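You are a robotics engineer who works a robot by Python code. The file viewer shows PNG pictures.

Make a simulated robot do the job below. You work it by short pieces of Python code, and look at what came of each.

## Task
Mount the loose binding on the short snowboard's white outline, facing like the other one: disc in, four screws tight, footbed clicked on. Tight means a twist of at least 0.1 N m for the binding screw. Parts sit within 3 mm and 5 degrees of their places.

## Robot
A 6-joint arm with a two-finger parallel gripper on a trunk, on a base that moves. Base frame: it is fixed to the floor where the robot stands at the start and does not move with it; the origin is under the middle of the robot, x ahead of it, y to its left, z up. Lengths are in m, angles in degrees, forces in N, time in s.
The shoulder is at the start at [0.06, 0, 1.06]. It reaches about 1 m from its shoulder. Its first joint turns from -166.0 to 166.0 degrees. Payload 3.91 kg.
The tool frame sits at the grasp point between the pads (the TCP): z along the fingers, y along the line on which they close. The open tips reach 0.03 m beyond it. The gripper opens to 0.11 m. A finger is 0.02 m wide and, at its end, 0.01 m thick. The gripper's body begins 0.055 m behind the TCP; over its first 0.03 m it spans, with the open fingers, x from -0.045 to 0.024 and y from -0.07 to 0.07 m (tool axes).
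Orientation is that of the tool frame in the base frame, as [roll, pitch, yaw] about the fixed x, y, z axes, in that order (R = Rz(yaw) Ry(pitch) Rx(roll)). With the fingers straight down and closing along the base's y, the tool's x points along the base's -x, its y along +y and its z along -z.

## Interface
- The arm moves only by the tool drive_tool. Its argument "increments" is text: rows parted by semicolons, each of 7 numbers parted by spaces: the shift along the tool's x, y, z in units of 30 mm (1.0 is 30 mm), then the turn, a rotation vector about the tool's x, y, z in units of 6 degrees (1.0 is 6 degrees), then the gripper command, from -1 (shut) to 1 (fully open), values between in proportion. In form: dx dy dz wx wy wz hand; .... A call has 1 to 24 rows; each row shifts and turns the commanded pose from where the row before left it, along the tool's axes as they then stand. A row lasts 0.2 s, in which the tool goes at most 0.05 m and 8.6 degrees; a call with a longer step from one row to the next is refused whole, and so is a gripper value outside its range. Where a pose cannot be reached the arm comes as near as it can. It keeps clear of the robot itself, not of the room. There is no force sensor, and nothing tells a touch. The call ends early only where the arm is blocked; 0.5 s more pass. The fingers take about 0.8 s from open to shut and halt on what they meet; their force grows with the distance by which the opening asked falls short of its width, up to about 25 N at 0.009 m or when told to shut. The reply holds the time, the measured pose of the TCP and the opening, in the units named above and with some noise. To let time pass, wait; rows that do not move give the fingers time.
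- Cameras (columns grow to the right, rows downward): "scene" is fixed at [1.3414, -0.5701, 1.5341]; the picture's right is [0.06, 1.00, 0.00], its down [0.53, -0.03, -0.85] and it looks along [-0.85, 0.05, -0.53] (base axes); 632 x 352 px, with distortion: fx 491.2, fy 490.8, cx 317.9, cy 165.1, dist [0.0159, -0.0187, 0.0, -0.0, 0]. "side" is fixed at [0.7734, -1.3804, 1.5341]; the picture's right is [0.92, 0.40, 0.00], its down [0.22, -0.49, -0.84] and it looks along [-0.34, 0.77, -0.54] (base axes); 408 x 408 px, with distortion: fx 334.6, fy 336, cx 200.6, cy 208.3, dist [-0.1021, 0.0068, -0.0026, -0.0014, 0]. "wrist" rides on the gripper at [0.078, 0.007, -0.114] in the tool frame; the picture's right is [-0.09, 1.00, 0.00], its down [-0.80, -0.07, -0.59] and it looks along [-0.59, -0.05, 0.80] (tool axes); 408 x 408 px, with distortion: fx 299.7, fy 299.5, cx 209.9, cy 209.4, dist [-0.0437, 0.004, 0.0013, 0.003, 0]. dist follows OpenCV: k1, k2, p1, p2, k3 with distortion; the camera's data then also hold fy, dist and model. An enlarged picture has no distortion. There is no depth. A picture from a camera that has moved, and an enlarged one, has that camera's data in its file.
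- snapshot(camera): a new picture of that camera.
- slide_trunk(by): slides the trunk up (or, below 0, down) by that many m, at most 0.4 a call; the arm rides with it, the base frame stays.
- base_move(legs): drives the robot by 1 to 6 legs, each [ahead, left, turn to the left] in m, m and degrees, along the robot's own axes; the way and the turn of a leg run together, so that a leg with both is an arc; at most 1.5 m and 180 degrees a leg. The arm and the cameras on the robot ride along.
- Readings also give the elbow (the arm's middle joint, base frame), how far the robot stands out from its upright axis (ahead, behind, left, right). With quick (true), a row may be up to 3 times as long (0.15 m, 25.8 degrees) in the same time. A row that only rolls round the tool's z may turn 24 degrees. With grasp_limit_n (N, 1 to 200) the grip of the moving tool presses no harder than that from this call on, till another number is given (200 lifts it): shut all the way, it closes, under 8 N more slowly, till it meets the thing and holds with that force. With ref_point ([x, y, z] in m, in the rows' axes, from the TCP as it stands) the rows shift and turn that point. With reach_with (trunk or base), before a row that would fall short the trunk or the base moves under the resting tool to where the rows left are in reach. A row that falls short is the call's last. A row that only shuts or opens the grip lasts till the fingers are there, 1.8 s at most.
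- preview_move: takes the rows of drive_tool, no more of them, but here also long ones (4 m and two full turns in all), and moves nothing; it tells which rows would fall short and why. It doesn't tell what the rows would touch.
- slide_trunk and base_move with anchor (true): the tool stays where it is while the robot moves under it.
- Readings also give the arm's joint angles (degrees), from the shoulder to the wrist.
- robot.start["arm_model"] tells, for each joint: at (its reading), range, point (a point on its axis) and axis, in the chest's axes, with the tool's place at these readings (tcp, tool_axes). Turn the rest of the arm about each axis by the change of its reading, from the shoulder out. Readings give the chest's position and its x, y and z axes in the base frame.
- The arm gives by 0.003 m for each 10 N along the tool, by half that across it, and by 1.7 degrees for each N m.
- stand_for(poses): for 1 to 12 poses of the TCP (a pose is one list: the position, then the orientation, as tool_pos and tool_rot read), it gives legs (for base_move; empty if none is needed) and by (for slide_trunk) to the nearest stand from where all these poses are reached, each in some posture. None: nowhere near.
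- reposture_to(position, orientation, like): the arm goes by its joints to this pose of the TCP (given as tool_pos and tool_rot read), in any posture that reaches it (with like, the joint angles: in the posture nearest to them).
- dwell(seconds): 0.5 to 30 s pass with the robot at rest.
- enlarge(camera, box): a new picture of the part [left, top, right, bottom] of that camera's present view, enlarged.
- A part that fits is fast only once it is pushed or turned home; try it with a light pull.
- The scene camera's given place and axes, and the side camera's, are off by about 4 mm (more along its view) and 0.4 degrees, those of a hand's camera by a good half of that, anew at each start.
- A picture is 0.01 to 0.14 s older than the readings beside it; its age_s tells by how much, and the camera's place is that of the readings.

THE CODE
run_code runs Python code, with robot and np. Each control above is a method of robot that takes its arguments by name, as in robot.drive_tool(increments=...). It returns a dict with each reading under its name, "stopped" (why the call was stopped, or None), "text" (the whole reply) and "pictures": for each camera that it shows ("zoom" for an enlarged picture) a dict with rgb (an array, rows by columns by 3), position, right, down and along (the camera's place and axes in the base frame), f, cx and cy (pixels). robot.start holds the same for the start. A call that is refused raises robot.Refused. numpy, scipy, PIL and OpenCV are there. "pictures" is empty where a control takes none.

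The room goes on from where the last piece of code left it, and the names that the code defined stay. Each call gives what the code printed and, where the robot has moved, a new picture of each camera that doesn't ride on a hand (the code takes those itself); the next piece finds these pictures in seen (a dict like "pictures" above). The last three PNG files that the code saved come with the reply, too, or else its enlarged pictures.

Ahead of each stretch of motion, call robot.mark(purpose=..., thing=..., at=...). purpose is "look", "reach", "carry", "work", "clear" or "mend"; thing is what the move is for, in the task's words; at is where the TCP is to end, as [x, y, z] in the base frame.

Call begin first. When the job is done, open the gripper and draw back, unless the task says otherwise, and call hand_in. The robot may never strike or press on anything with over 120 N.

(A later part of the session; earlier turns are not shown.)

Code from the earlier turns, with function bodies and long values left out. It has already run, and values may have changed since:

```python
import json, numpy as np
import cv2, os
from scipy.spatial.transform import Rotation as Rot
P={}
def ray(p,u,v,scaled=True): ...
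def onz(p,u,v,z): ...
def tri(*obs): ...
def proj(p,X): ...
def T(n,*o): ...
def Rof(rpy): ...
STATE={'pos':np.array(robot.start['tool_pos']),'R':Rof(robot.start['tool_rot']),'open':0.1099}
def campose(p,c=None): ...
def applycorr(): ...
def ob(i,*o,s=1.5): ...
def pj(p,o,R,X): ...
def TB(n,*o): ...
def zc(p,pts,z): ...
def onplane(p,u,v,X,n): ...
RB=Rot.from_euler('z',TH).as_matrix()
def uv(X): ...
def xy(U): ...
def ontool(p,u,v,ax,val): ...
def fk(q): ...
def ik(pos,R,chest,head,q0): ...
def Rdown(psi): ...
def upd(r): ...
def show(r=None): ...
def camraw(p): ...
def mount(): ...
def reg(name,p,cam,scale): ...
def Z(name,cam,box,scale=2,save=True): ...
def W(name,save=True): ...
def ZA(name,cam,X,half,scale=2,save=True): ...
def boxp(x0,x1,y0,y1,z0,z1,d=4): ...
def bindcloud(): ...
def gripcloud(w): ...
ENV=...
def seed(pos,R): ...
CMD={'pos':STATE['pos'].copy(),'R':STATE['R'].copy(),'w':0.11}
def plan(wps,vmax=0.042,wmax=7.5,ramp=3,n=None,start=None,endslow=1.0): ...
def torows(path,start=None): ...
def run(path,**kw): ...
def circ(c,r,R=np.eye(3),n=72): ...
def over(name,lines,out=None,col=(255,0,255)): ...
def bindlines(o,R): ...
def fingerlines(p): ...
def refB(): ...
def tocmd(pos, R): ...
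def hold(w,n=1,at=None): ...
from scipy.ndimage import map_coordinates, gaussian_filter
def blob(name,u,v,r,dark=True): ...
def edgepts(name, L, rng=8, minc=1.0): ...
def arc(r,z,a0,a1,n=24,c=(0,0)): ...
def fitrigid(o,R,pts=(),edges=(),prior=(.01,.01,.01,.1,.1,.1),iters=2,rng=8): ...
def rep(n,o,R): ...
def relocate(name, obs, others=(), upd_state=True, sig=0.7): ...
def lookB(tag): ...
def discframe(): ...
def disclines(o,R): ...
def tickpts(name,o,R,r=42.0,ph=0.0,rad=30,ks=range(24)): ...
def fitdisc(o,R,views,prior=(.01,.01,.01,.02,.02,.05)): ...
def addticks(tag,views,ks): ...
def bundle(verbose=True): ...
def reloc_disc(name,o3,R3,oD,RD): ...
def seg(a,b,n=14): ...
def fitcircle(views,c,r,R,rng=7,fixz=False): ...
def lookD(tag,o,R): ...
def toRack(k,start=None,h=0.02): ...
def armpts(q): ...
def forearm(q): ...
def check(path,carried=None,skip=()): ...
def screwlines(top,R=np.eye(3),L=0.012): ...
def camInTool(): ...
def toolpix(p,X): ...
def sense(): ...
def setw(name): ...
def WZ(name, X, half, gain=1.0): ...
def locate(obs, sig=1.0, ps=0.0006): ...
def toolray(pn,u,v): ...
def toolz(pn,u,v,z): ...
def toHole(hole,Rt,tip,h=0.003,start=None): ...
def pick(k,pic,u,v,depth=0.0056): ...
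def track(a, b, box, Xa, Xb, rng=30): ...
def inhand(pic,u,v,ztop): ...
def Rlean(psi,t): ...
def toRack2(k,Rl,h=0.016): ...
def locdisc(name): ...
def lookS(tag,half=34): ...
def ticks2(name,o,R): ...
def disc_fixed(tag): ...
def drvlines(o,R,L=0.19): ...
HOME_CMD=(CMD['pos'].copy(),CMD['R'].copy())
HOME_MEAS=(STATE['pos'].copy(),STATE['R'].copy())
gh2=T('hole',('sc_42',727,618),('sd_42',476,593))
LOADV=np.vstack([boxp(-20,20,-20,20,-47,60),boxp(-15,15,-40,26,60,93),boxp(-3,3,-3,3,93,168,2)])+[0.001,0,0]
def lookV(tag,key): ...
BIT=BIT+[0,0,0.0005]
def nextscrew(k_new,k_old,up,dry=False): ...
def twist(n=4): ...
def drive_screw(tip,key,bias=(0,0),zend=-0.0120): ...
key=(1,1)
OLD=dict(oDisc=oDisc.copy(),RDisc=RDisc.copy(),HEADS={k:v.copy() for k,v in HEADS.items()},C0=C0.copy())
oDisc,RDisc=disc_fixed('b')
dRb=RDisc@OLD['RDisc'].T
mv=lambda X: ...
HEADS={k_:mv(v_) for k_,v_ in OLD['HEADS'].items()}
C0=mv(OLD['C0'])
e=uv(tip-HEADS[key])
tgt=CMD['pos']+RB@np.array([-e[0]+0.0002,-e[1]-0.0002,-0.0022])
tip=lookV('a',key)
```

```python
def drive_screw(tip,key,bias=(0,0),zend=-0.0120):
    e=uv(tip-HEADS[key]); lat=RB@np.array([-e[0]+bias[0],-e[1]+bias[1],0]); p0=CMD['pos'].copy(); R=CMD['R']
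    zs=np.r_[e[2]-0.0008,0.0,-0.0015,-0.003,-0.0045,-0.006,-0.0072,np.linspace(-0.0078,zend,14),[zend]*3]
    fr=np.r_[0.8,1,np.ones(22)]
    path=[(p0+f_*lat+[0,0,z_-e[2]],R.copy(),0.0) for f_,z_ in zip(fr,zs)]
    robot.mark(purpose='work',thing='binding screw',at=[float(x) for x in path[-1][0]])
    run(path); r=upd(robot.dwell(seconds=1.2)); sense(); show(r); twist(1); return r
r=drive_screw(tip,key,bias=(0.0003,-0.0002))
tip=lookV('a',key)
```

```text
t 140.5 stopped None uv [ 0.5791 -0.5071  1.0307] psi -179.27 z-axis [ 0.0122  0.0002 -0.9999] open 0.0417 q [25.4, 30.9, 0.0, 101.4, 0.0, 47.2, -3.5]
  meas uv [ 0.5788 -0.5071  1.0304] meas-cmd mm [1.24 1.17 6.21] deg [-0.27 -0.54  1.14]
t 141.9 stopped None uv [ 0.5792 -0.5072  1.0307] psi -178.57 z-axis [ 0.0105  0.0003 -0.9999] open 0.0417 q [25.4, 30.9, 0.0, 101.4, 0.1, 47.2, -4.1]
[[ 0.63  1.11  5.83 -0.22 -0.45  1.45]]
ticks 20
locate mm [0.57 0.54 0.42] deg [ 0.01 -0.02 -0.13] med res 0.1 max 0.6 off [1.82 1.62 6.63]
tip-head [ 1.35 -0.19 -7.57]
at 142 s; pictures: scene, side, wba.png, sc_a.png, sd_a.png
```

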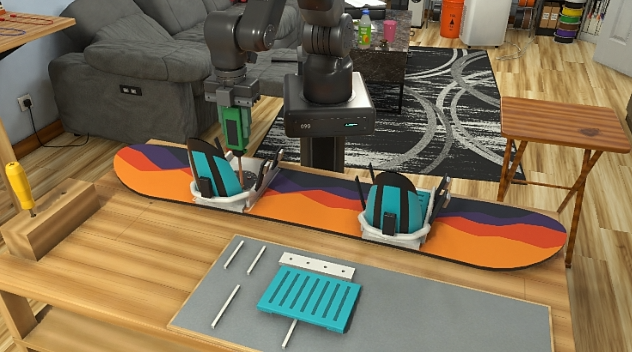

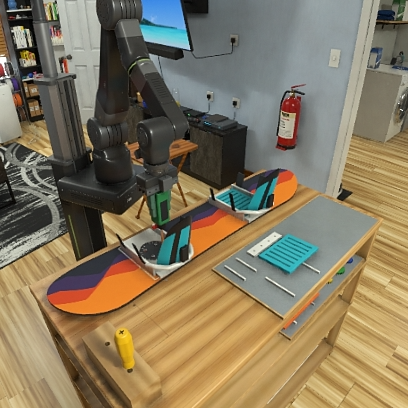

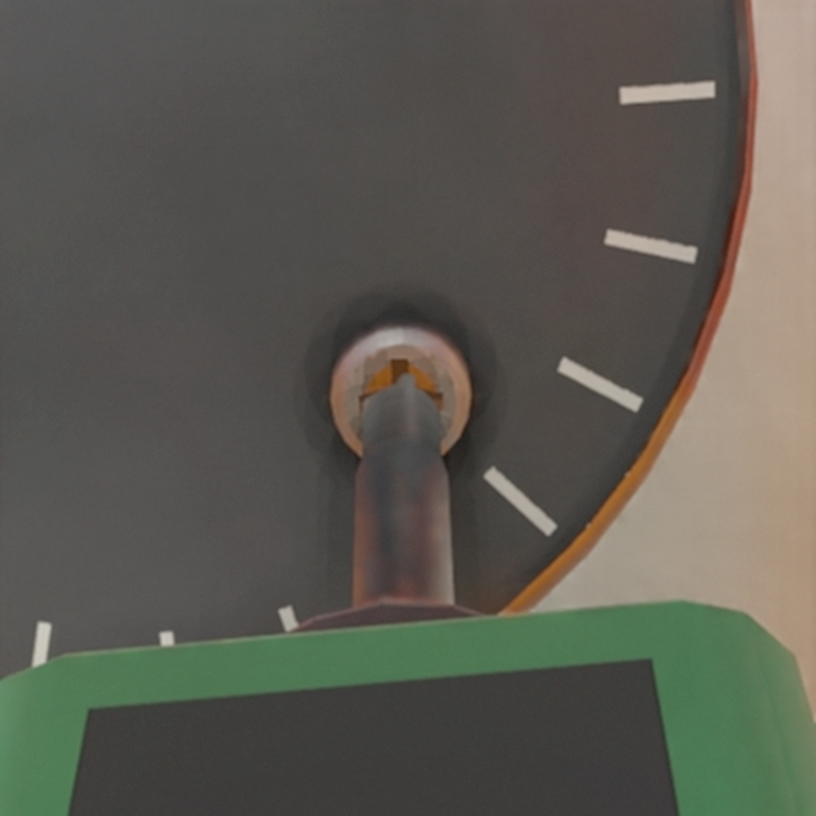

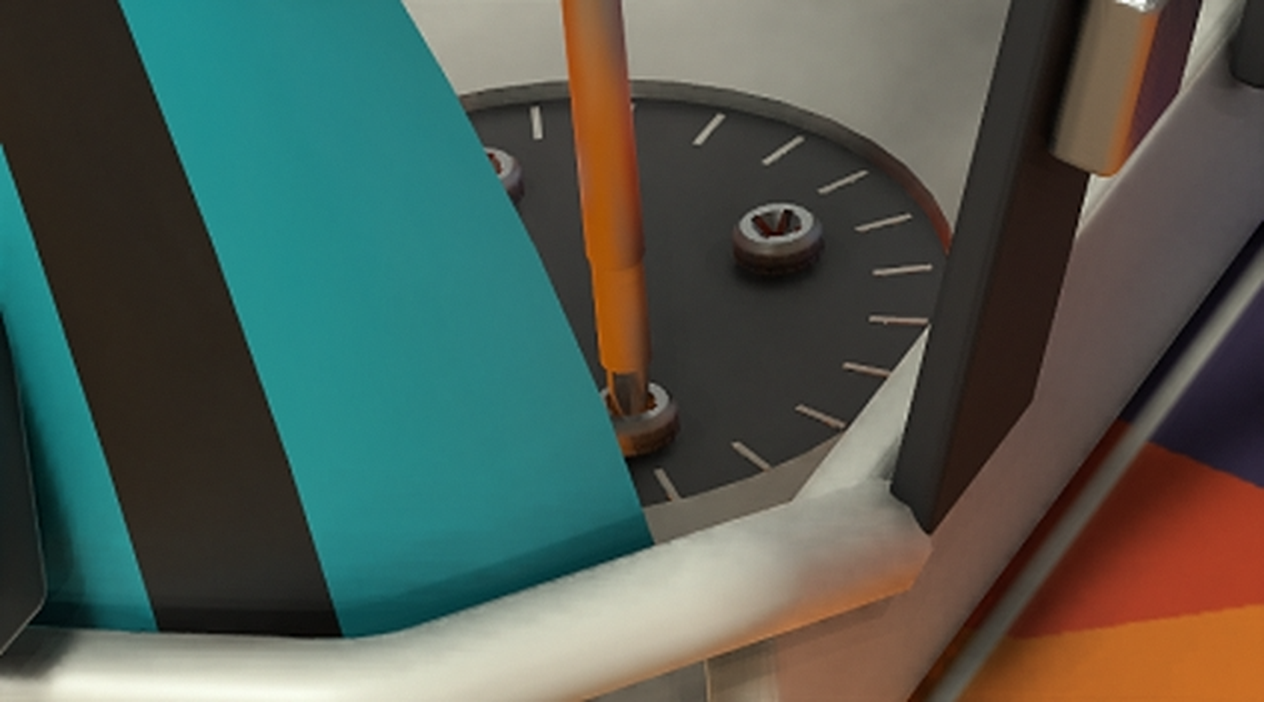

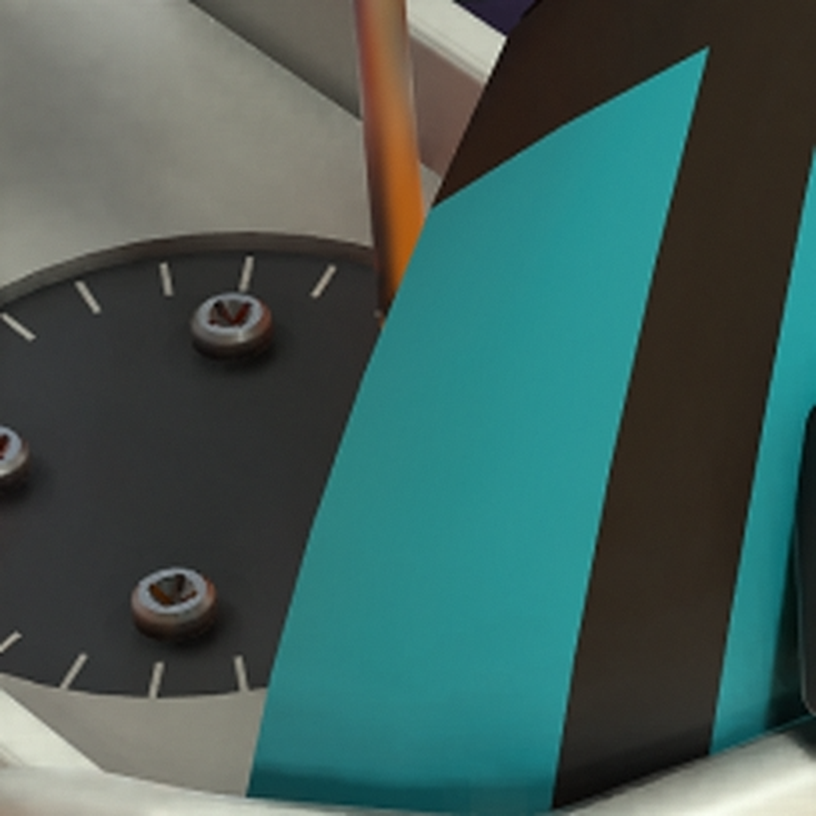

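```python
p0=CMD['pos'].copy(); R0=CMD['R'].copy(); Rz=lambda d:Rot.from_euler('z',d,degrees=True).as_matrix()
path=[(p0+[0,0,z_/1000],Rz(a_)@R0,0.0) for z_,a_ in [(2.5,0),(4.5,0.3),(5.5,1.3),(7.5,1.4),(11,1.4),(16,1.2),(22,0.8),(26,0.5)]]
robot.mark(purpose='clear',thing='binding screw',at=[float(x) for x in path[-1][0]])
r=run(path)
ZA('sc_b','scene',oDisc,34); ZA('sd_b','side',oDisc,22); o_,R_=disc_fixed('b'); print(uv(o_-oDisc)*1000)
WZ('w1',oDisc,66,gain=1.3);
```

```text
t 143.9 stopped None uv [ 0.5777 -0.5066  1.0518] psi -179.67 z-axis [ 0.0017  0.0035 -1.    ] open 0.0417 q [25.4, 28.4, 0.0, 100.3, 0.1, 51.0, -3.2]
  meas uv [ 0.5778 -0.5066  1.052 ] meas-cmd mm [0.27 1.65 1.76] deg [-0.14 -0.07 -0.01]
19 0.4
disc off mm [-4.09  0.46  7.9 ] rot deg [ 0.    0.   -0.51]
[-3.8249  0.5902  0.    ]
at 144 s; pictures: scene, side, sc_b.png, sd_b.png, w1.png
```

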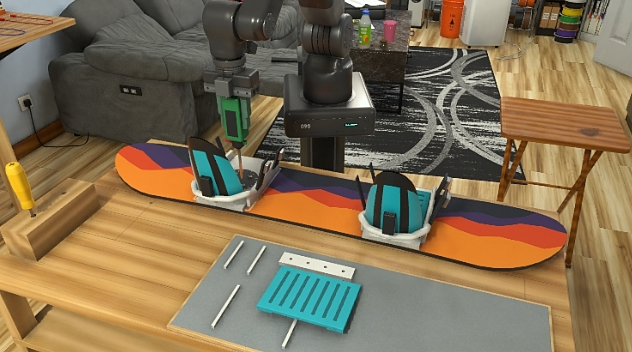

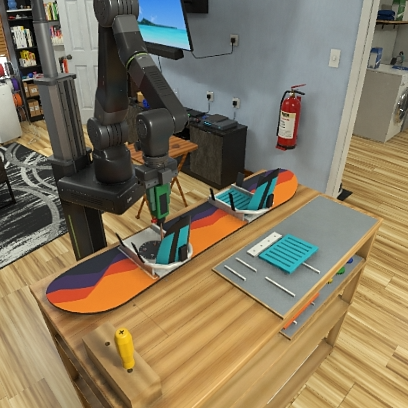

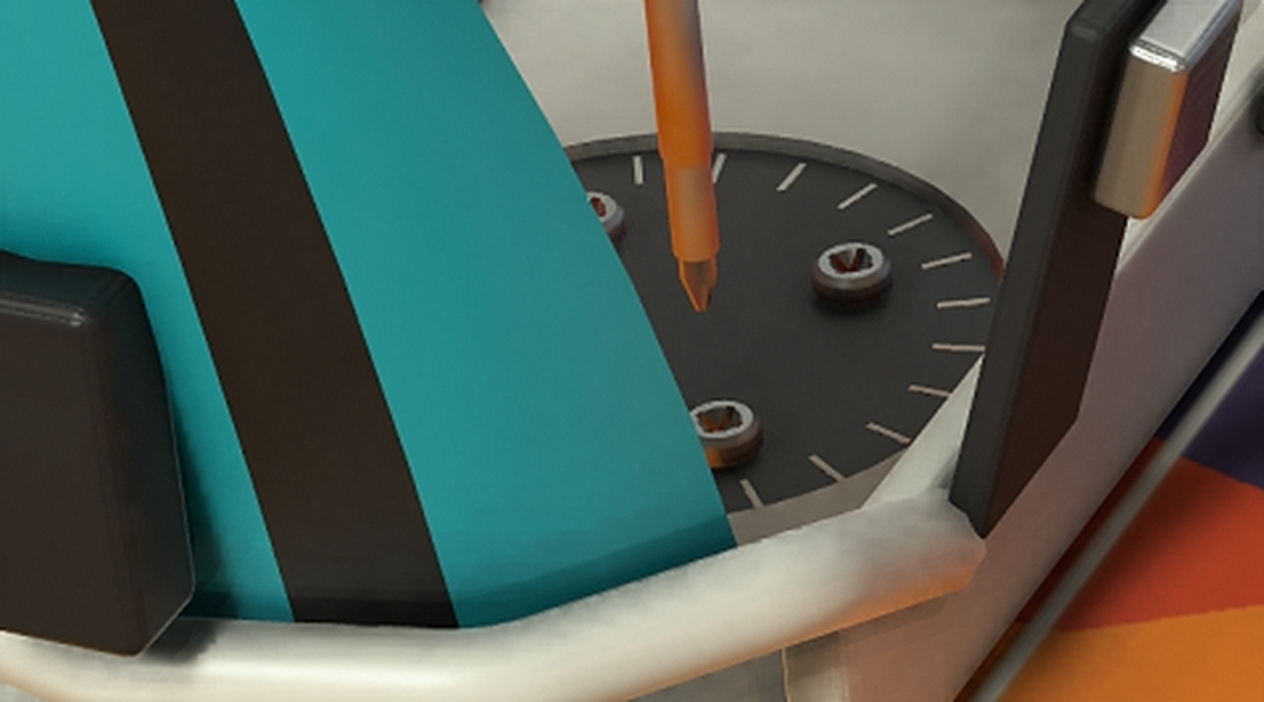

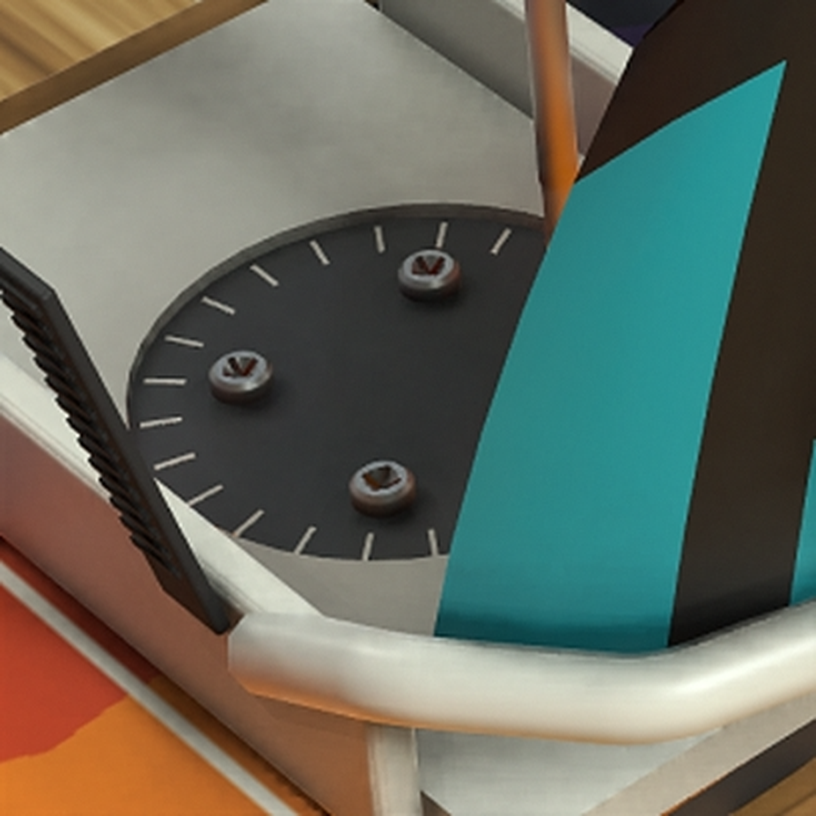

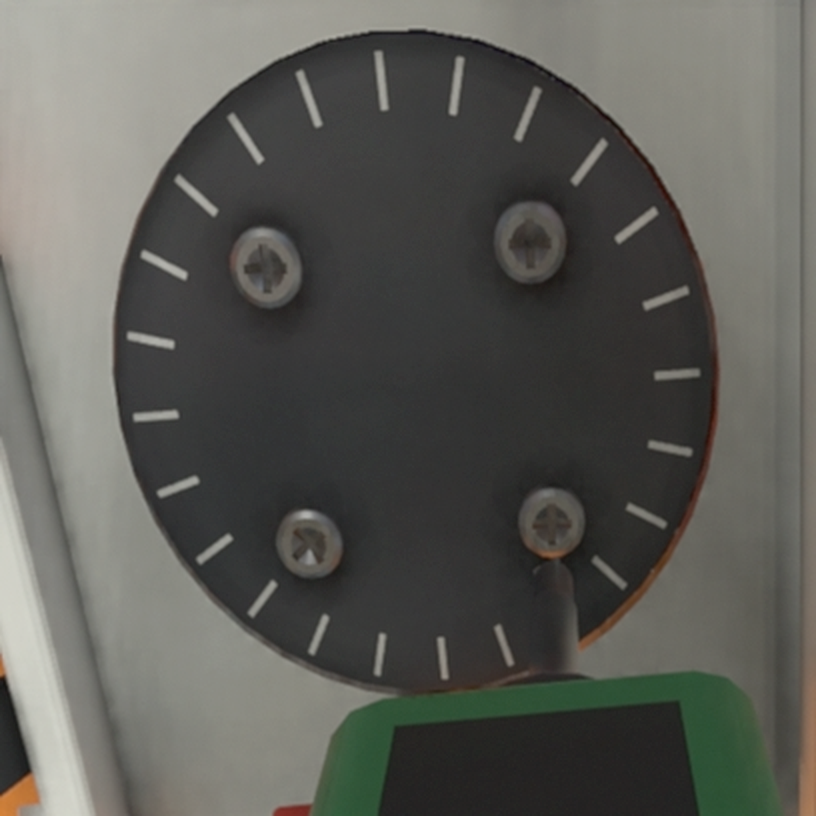

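```python
OLD2=dict(oDisc=oDisc.copy(),RDisc=RDisc.copy())
oDisc,RDisc=o_,R_; oDisc,RDisc=disc_fixed('b')
dRb=RDisc@OLD2['RDisc'].T; mv=lambda X:(np.asarray(X)-OLD2['oDisc'])@dRb.T+oDisc
C0=mv(C0); ENV['new']=mv(ENV['new']); ENV['mounted']=mv(ENV['mounted']); HEADS={k_:mv(v_) for k_,v_ in HEADS.items()}
print('C0',uv(C0),'total shift',uv(C0-OLD['C0'])*1000,np.degrees(Rot.from_matrix(RDisc@OLD['RDisc'].T).as_rotvec()))
locdisc('w1'); tip=STATE['pos']+STATE['R']@BIT; print(proj('sc_b',tip),proj('w1',tip))
print(HOME_CMD,HOME_MEAS, uv(gh2), uv(HOME_CMD[0]) if not isinstance(HOME_CMD,dict) else uv(HOME_CMD['pos']))
print(uv(CMD['pos']))
```

```text
19 0.41
disc off mm [-4.1   0.46  7.9 ] rot deg [ 0.    0.   -0.52]
C0 [ 0.555  -0.5263  0.8485] total shift [3.7745 8.7363 0.    ] [ 0.      0.     -0.0451]
ticks 23
locate mm [0.48 0.07 0.6 ] deg [ 0.   -0.03 -0.05] med res 0.11 max 0.9 off [0.75 1.71 2.36]
[696.488  312.8501] [551.8587 573.0026]
(array([ 0.4151, -1.0694,  1.0168]), array([[-0.9269,  0.3752,  0.0046],
       [ 0.3753,  0.9269,  0.0071],
       [-0.0016,  0.0083, -1.    ]])) (array([ 0.4166, -1.07  ,  1.0189]), array([[-0.9278,  0.3732,  0.0033],
       [ 0.3732,  0.9278,  0.0047],
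       [-0.0013,  0.0056, -1.    ]])) [ 0.7935 -0.8266  0.9098] [ 0.7932 -0.8287  1.0168]
[ 0.5775 -0.5082  1.0502]
at 144 s; pictures: none, as the robot has not moved
```

```python
Hp,HR=HOME_CMD
above=Hp+[0,0,0.072]
wps=[(xy([0.570,-0.520,1.082]),None,None),(xy([0.548,-0.58,1.098]),None,None),(xy([0.548,-0.655,1.103]),None,None),(xy([0.605,-0.742,1.107]),HR,None),(xy([0.73,-0.812,1.108]),HR,None),(above+[0,0,0.012]-xy([0.008,0,0]),HR,None),(above,HR,None)]
path=plan(wps,vmax=0.04,ramp=3,endslow=1.3); print(len(path))
# finer check
fine=plan(wps,vmax=0.008,ramp=1); check(fine,LOADV,skip=('drivers',))
print([ (uv(p_[0])*1000).round(0) for p_ in path])
```

```text
16
clearances {('load', 'new'): (0.0275, 0)} ik err 0.0 q end [ 51.  68.   0.  19.   0.  93. -29.]
[array([ 576., -509., 1057.]), array([ 573., -515., 1075.]), array([ 560., -540., 1091.]), array([ 548., -578., 1098.]), array([ 548., -617., 1101.]), array([ 548., -657., 1103.]), array([ 562., -694., 1105.]), array([ 588., -725., 1106.]), array([ 617., -752., 1107.]), array([ 650., -775., 1108.]), array([ 685., -793., 1108.]), array([ 722., -809., 1108.]), array([ 755., -822., 1107.]), array([ 780., -828., 1103.]), array([ 791., -829., 1093.]), array([ 793., -829., 1089.])]
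at 144 s; pictures: none, as the robot has not moved
```

```python
robot.mark(purpose='carry',thing='power screwdriver',at=[float(x) for x in Hp])
r=run(path)
tip=STATE['pos']+STATE['R']@BIT; print('tip-hole',uv(tip-gh2)*1000)
WZ('w1',gh2,40,gain=1.3); ZA('s1','side',gh2+[0,0,0.005],14); ZA('s2','scene',gh2+[0,0,0.005],24)
for nm in ['w1','s1','s2']: print(nm,proj(nm,gh2),proj(nm,tip))
```

```text
t 147.6 stopped None uv [ 0.794  -0.8282  1.0924] psi -179.57 z-axis [ 0.0017  0.0035 -1.    ] open 0.0417 q [50.6, 67.3, 0.0, 19.9, 0.1, 92.5, -28.4]
  meas uv [ 0.7936 -0.8282  1.0926] meas-cmd mm [0.39 0.56 3.83] deg [-0.29 -0.03 -0.09]
tip-hole [-0.6288 -1.3989  8.849 ]
w1 [415.771  427.7238] [401.0984 448.27  ]
s1 [424.446  452.8022] [386.7201 388.3189]
s2 [658.203  402.7372] [620.6797 307.9353]
at 148 s; pictures: scene, side, w1.png, s1.png, s2.png
```

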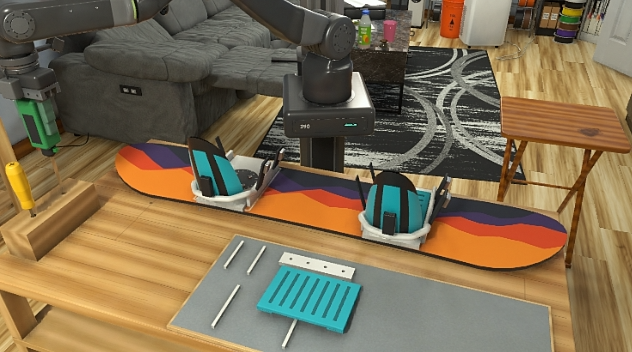

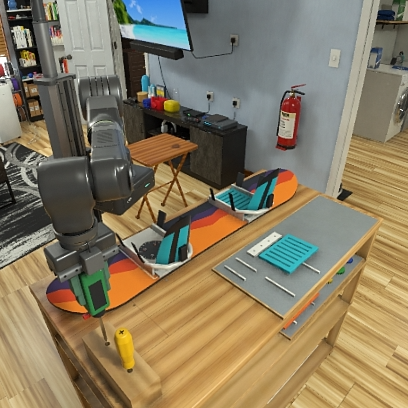

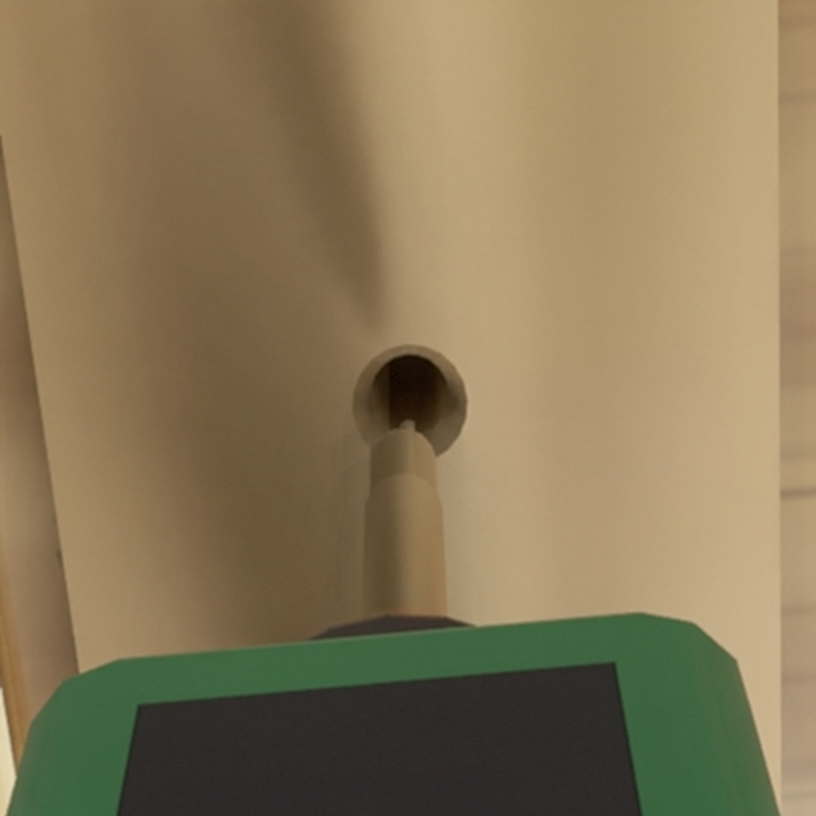

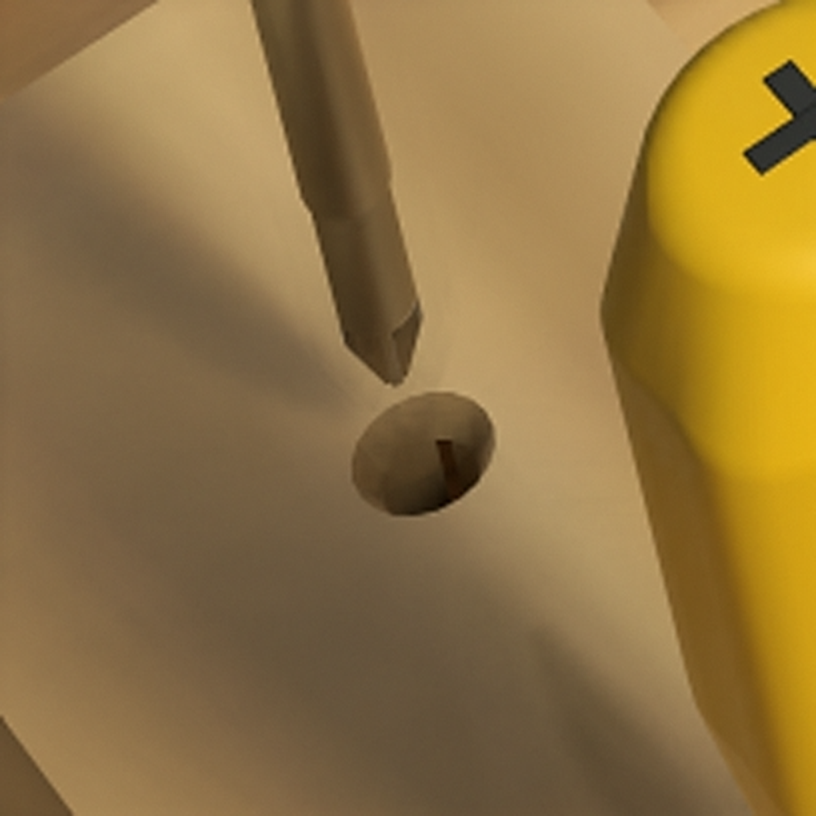

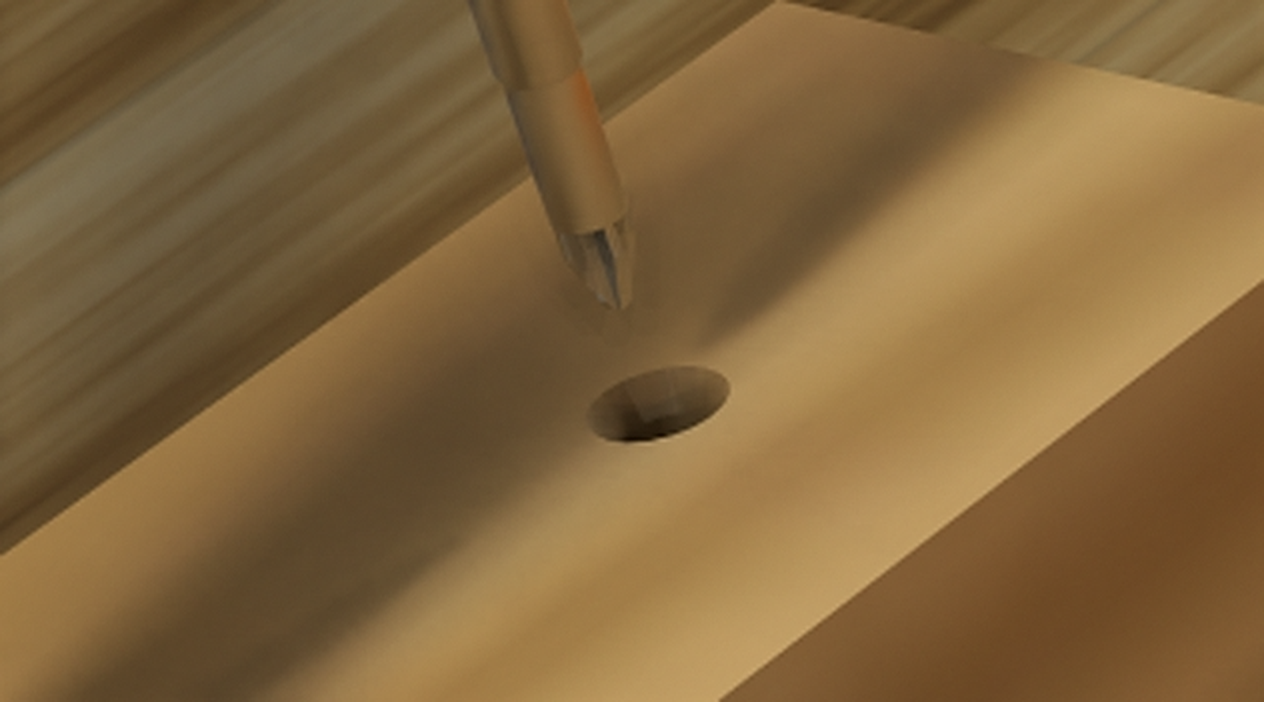

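```python
tp_=T('tip',('s1',396,384),('s2',617,308)); hl=T('hole',('s1',423,454),('s2',658,403)); e=uv(tp_-hl); print(e*1000)
print('home meas',uv(HOME_MEAS[0]),'now',uv(STATE['pos']), 'dz',STATE['pos'][2]-HOME_MEAS[0][2])
lat=RB@np.array([-e[0],-e[1],0]); p0=CMD['pos'].copy()
zdown=STATE['pos'][2]-HOME_MEAS[0][2]-0.0005
tgt=p0+lat+[0,0,-zdown]
path=plan([(p0+lat+[0,0,-0.006],None,None),(p0+lat+[0,0,-0.02],None,None),(tgt,None,None)],vmax=0.012,ramp=3,endslow=1.2); print(len(path))
robot.mark(purpose='carry',thing='power screwdriver',at=[float(x) for x in tgt])
r=run(path)
ZA('s1','side',gh2+[0,0,0.04],50); ZA('s2','scene',gh2+[0,0,0.04],80);
```

```text
tip [ 0.4159 -1.0684  0.9193] [0.1, 0.1]
hole [ 0.4161 -1.0677  0.9097] [0.0, 0.0]
[ 0.1415 -0.7489  9.594 ]
home meas [ 0.7949 -0.8286  1.0189] now [ 0.7936 -0.8282  1.0926] dz 0.07375932947159702
10
t 150.7 stopped None uv [ 0.7933 -0.828   1.02  ] psi -179.57 z-axis [ 0.0105  0.0001 -0.9999] open 0.0417 q [50.6, 69.3, 0.0, 27.3, 0.3, 82.7, -28.5]
  meas uv [ 0.7933 -0.8276  1.02  ] meas-cmd mm [0.21 0.35 4.47] deg [-0.44 -0.48 -0.06]
at 151 s; pictures: scene, side, s1.png, s2.png
```

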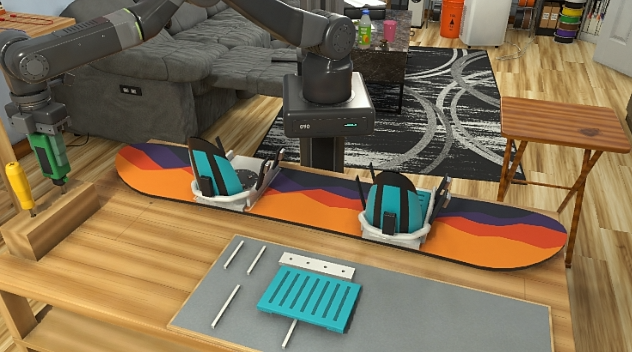

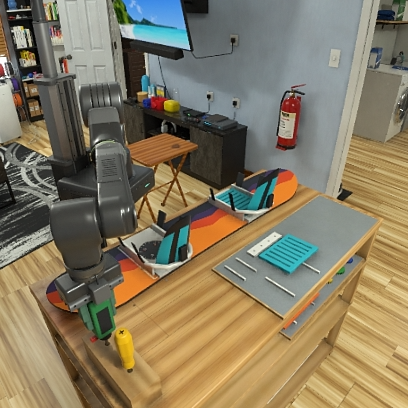

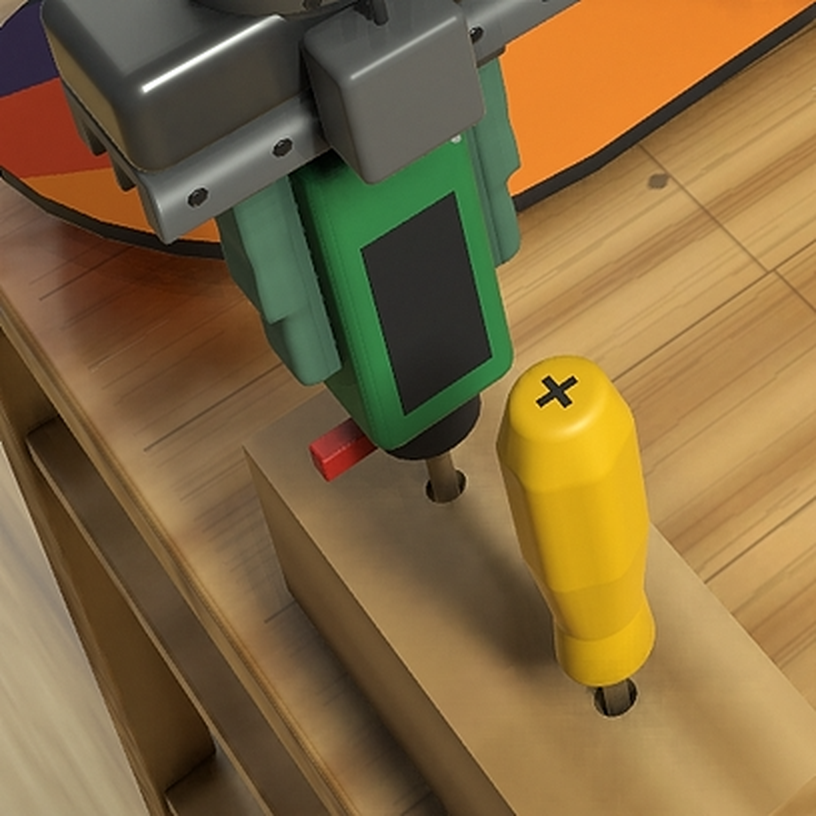

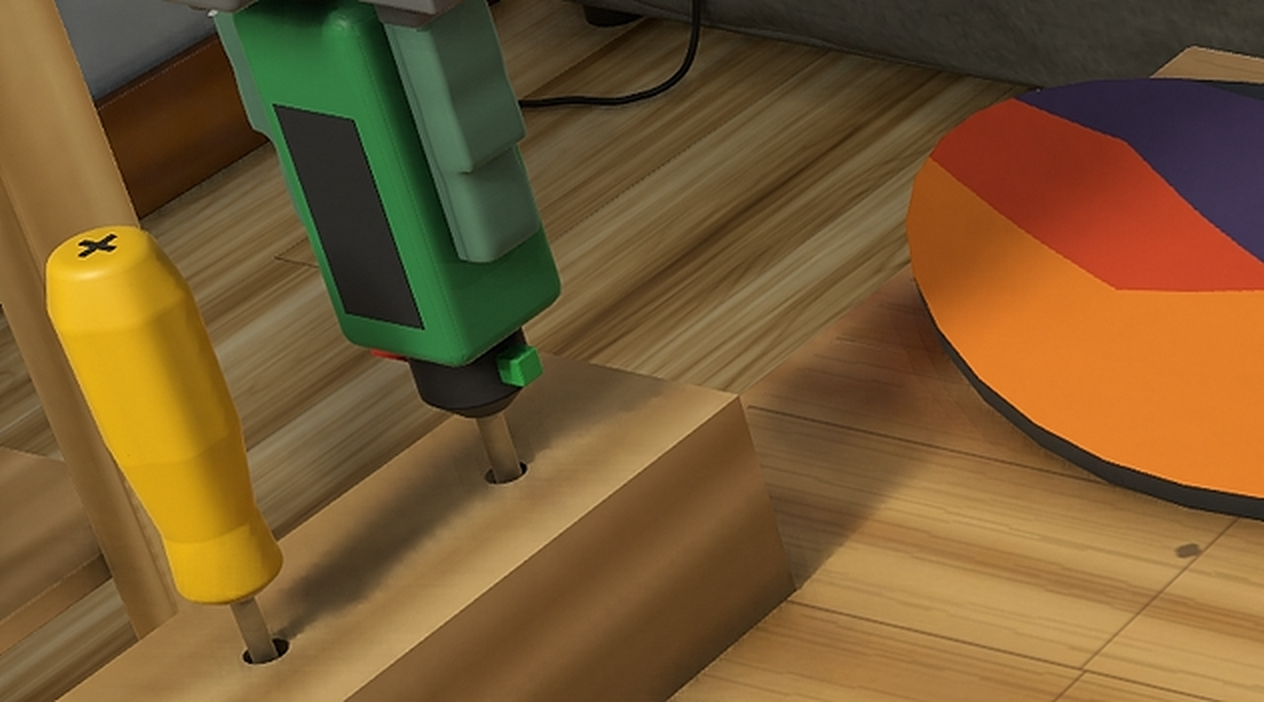

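```python
FBc=xy([0.858,-0.232,0.86])
ZA('f1','scene',FBc,70); ZA('f2','side',FBc,48); ZA('m2','side',xy([0.555,-0.126,0.87]),40);
```

```text
at 151 s; pictures: f1.png, f2.png, m2.png
```

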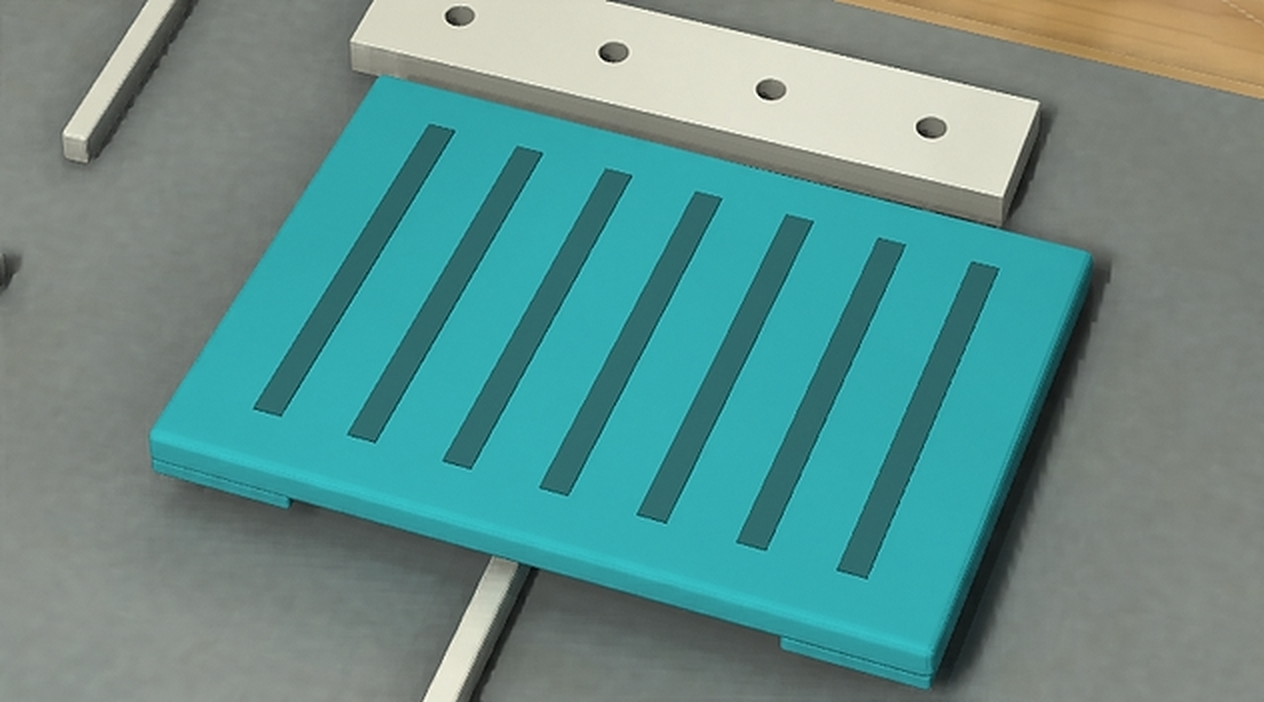

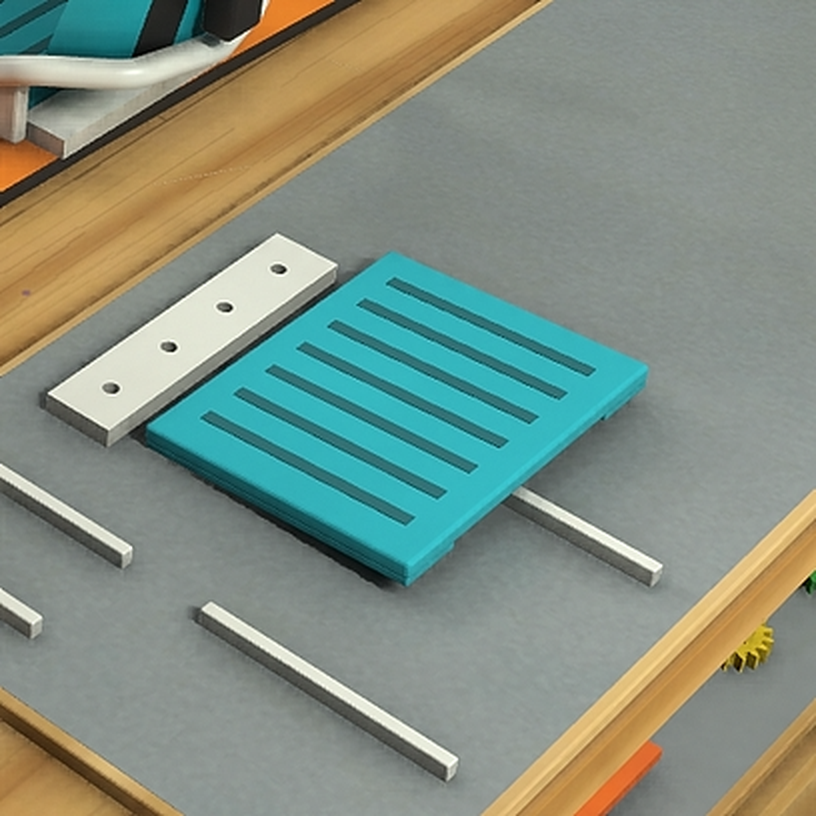

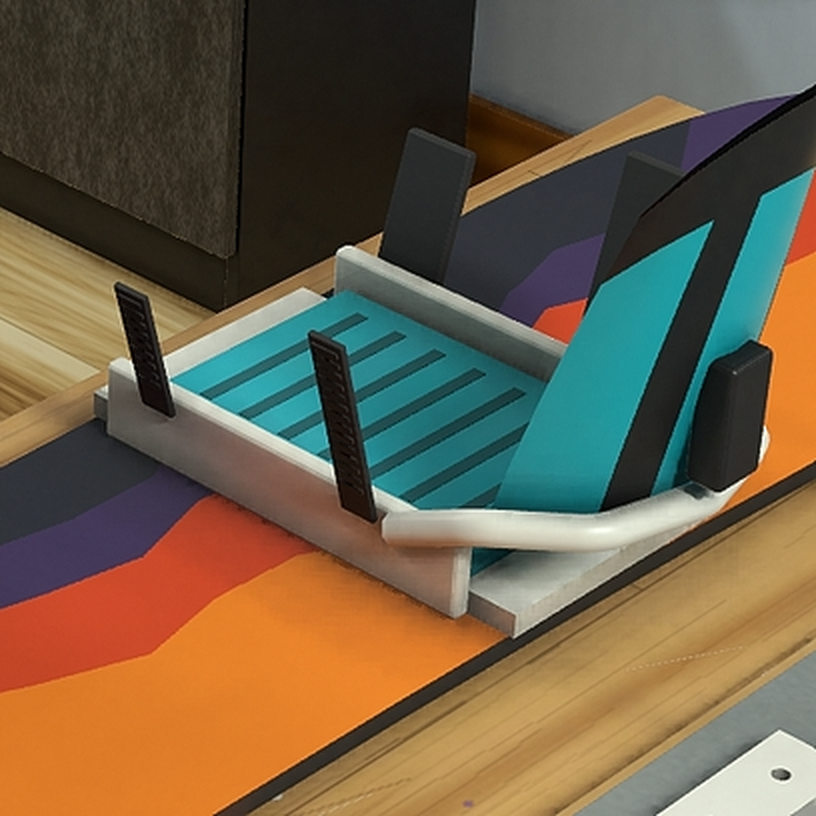

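```python
def fblines(o,R,L=160,Wd=114):
    # frame: x along the length, y across, z up, origin in the middle under the standoffs
    f=lambda Q:np.array(Q,float)/1000@R.T+o; a,b=L/2,Wd/2
    out=[f([(a,b,z),(a,-b,z),(-a,-b,z),(-a,b,z),(a,b,z)]) for z in(11,3)]
    for s in(-1,1): out.append(f([(s*a,b,0),(s*a,-b,0),(s*(a-28),-b,0),(s*(a-28),b,0),(s*a,b,0)]))
    return out
# footbed frame on the tray: x=+v, y=-u
RF=RB@Rot.from_euler('y',-4.3,degrees=True).as_matrix()@Rot.from_euler('z',90,degrees=True).as_matrix()
oF=xy([0.8588,-0.2322,0.8622])-RF[:,2]*0.011
over('f1',fblines(oF,RF),'o1'); over('f2',fblines(oF,RF),'o2')
```

```text
at 151 s; pictures: o1.png, o2.png
```

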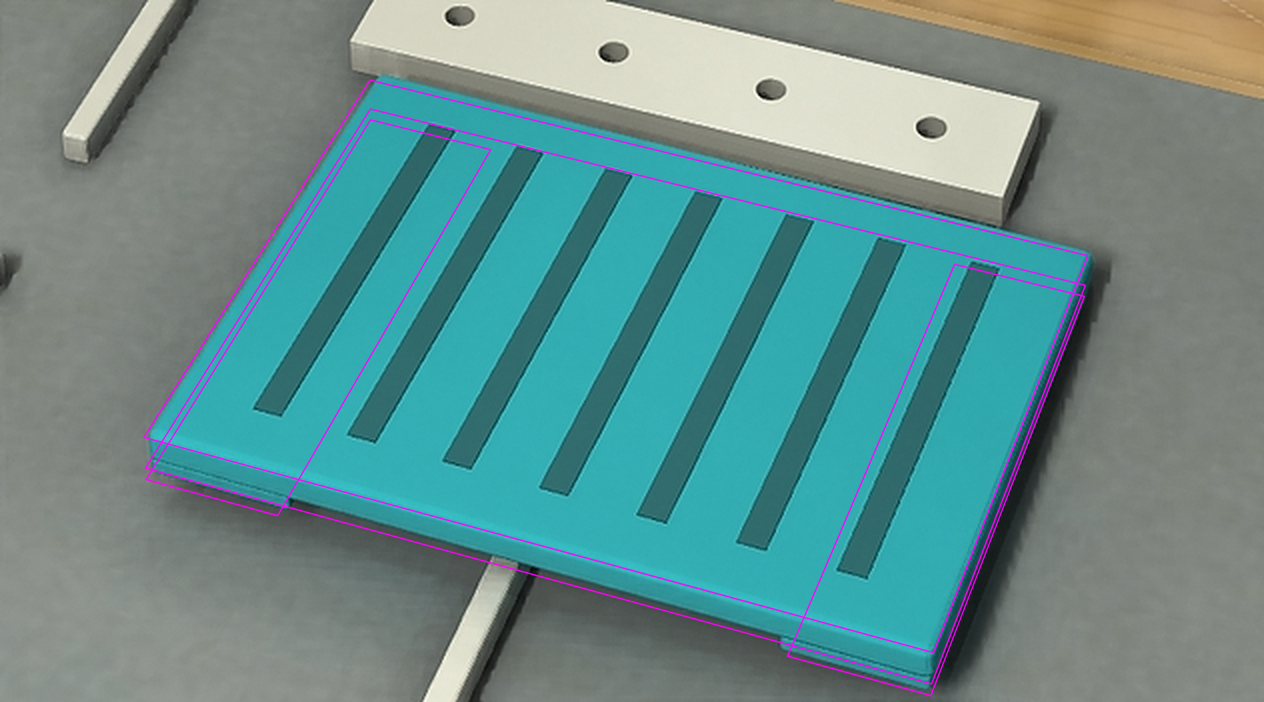

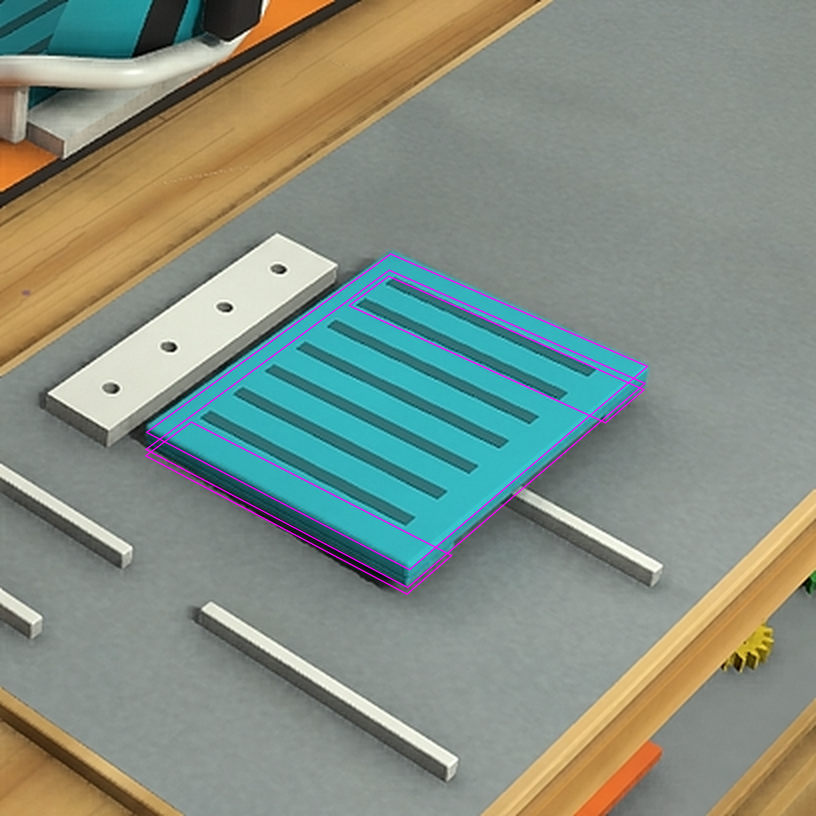

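```python
def stripes(name,thr=None):
    im=P[name]['big'].astype(float); g=gaussian_filter(im,(0.7,0.7,0))
    teal=(g[...,1]-g[...,0]>25)&(g[...,2]-g[...,0]>20)
    gg=g[...,1]; hi=np.percentile(gg[teal],70); m=teal&(gg<hi*0.80)
    n,lab,st,cen=cv2.connectedComponentsWithStats(m.astype(np.uint8)); out=[]
    for j in range(1,n):
        if st[j,4]<500: continue
        Y,X=np.nonzero(lab==j); C=np.cov(X,Y); w,V=np.linalg.eigh(C); d=V[:,1]; pr=(X-cen[j,0])*d[0]+(Y-cen[j,1])*d[1]
        if w[1]/w[0]<40: continue
        out.append((cen[j],cen[j]+d*np.sqrt(3*w[1]),cen[j]-d*np.sqrt(3*w[1]),st[j,4]))
    return out
s1=sorted(stripes('f1'),key=lambda s:s[0][0]); s2=sorted(stripes('f2'),key=lambda s:-s[0][1])
print(len(s1),len(s2))
for s in s1: print(s[0].round(1),s[3])
for s in s2: print(s[0].round(1),s[3])
ZA('c1','scene',xy([0.916,-0.30,0.86]),20); ZA('c2','side',xy([0.916,-0.30,0.86]),14); ZA('c3','side',xy([0.797,-0.312,0.855]),14);
```

```text
7 7
[353.3 271. ] 9502
[444.2 295.5] 9624
[536.4 320.1] 9759
[629.8 345. ] 9916
[724.4 370.1] 10124
[820.2 395.6] 10303
[917.4 421.3] 10502
[307.7 467.7] 2856
[340.4 443.1] 2749
[372.1 418.9] 2607
[403.2 395.2] 2545
[433.1 371.8] 2485
[462.4 349. ] 2429
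[491.  326.6] 2357
at 151 s; pictures: c1.png, c2.png, c3.png
```

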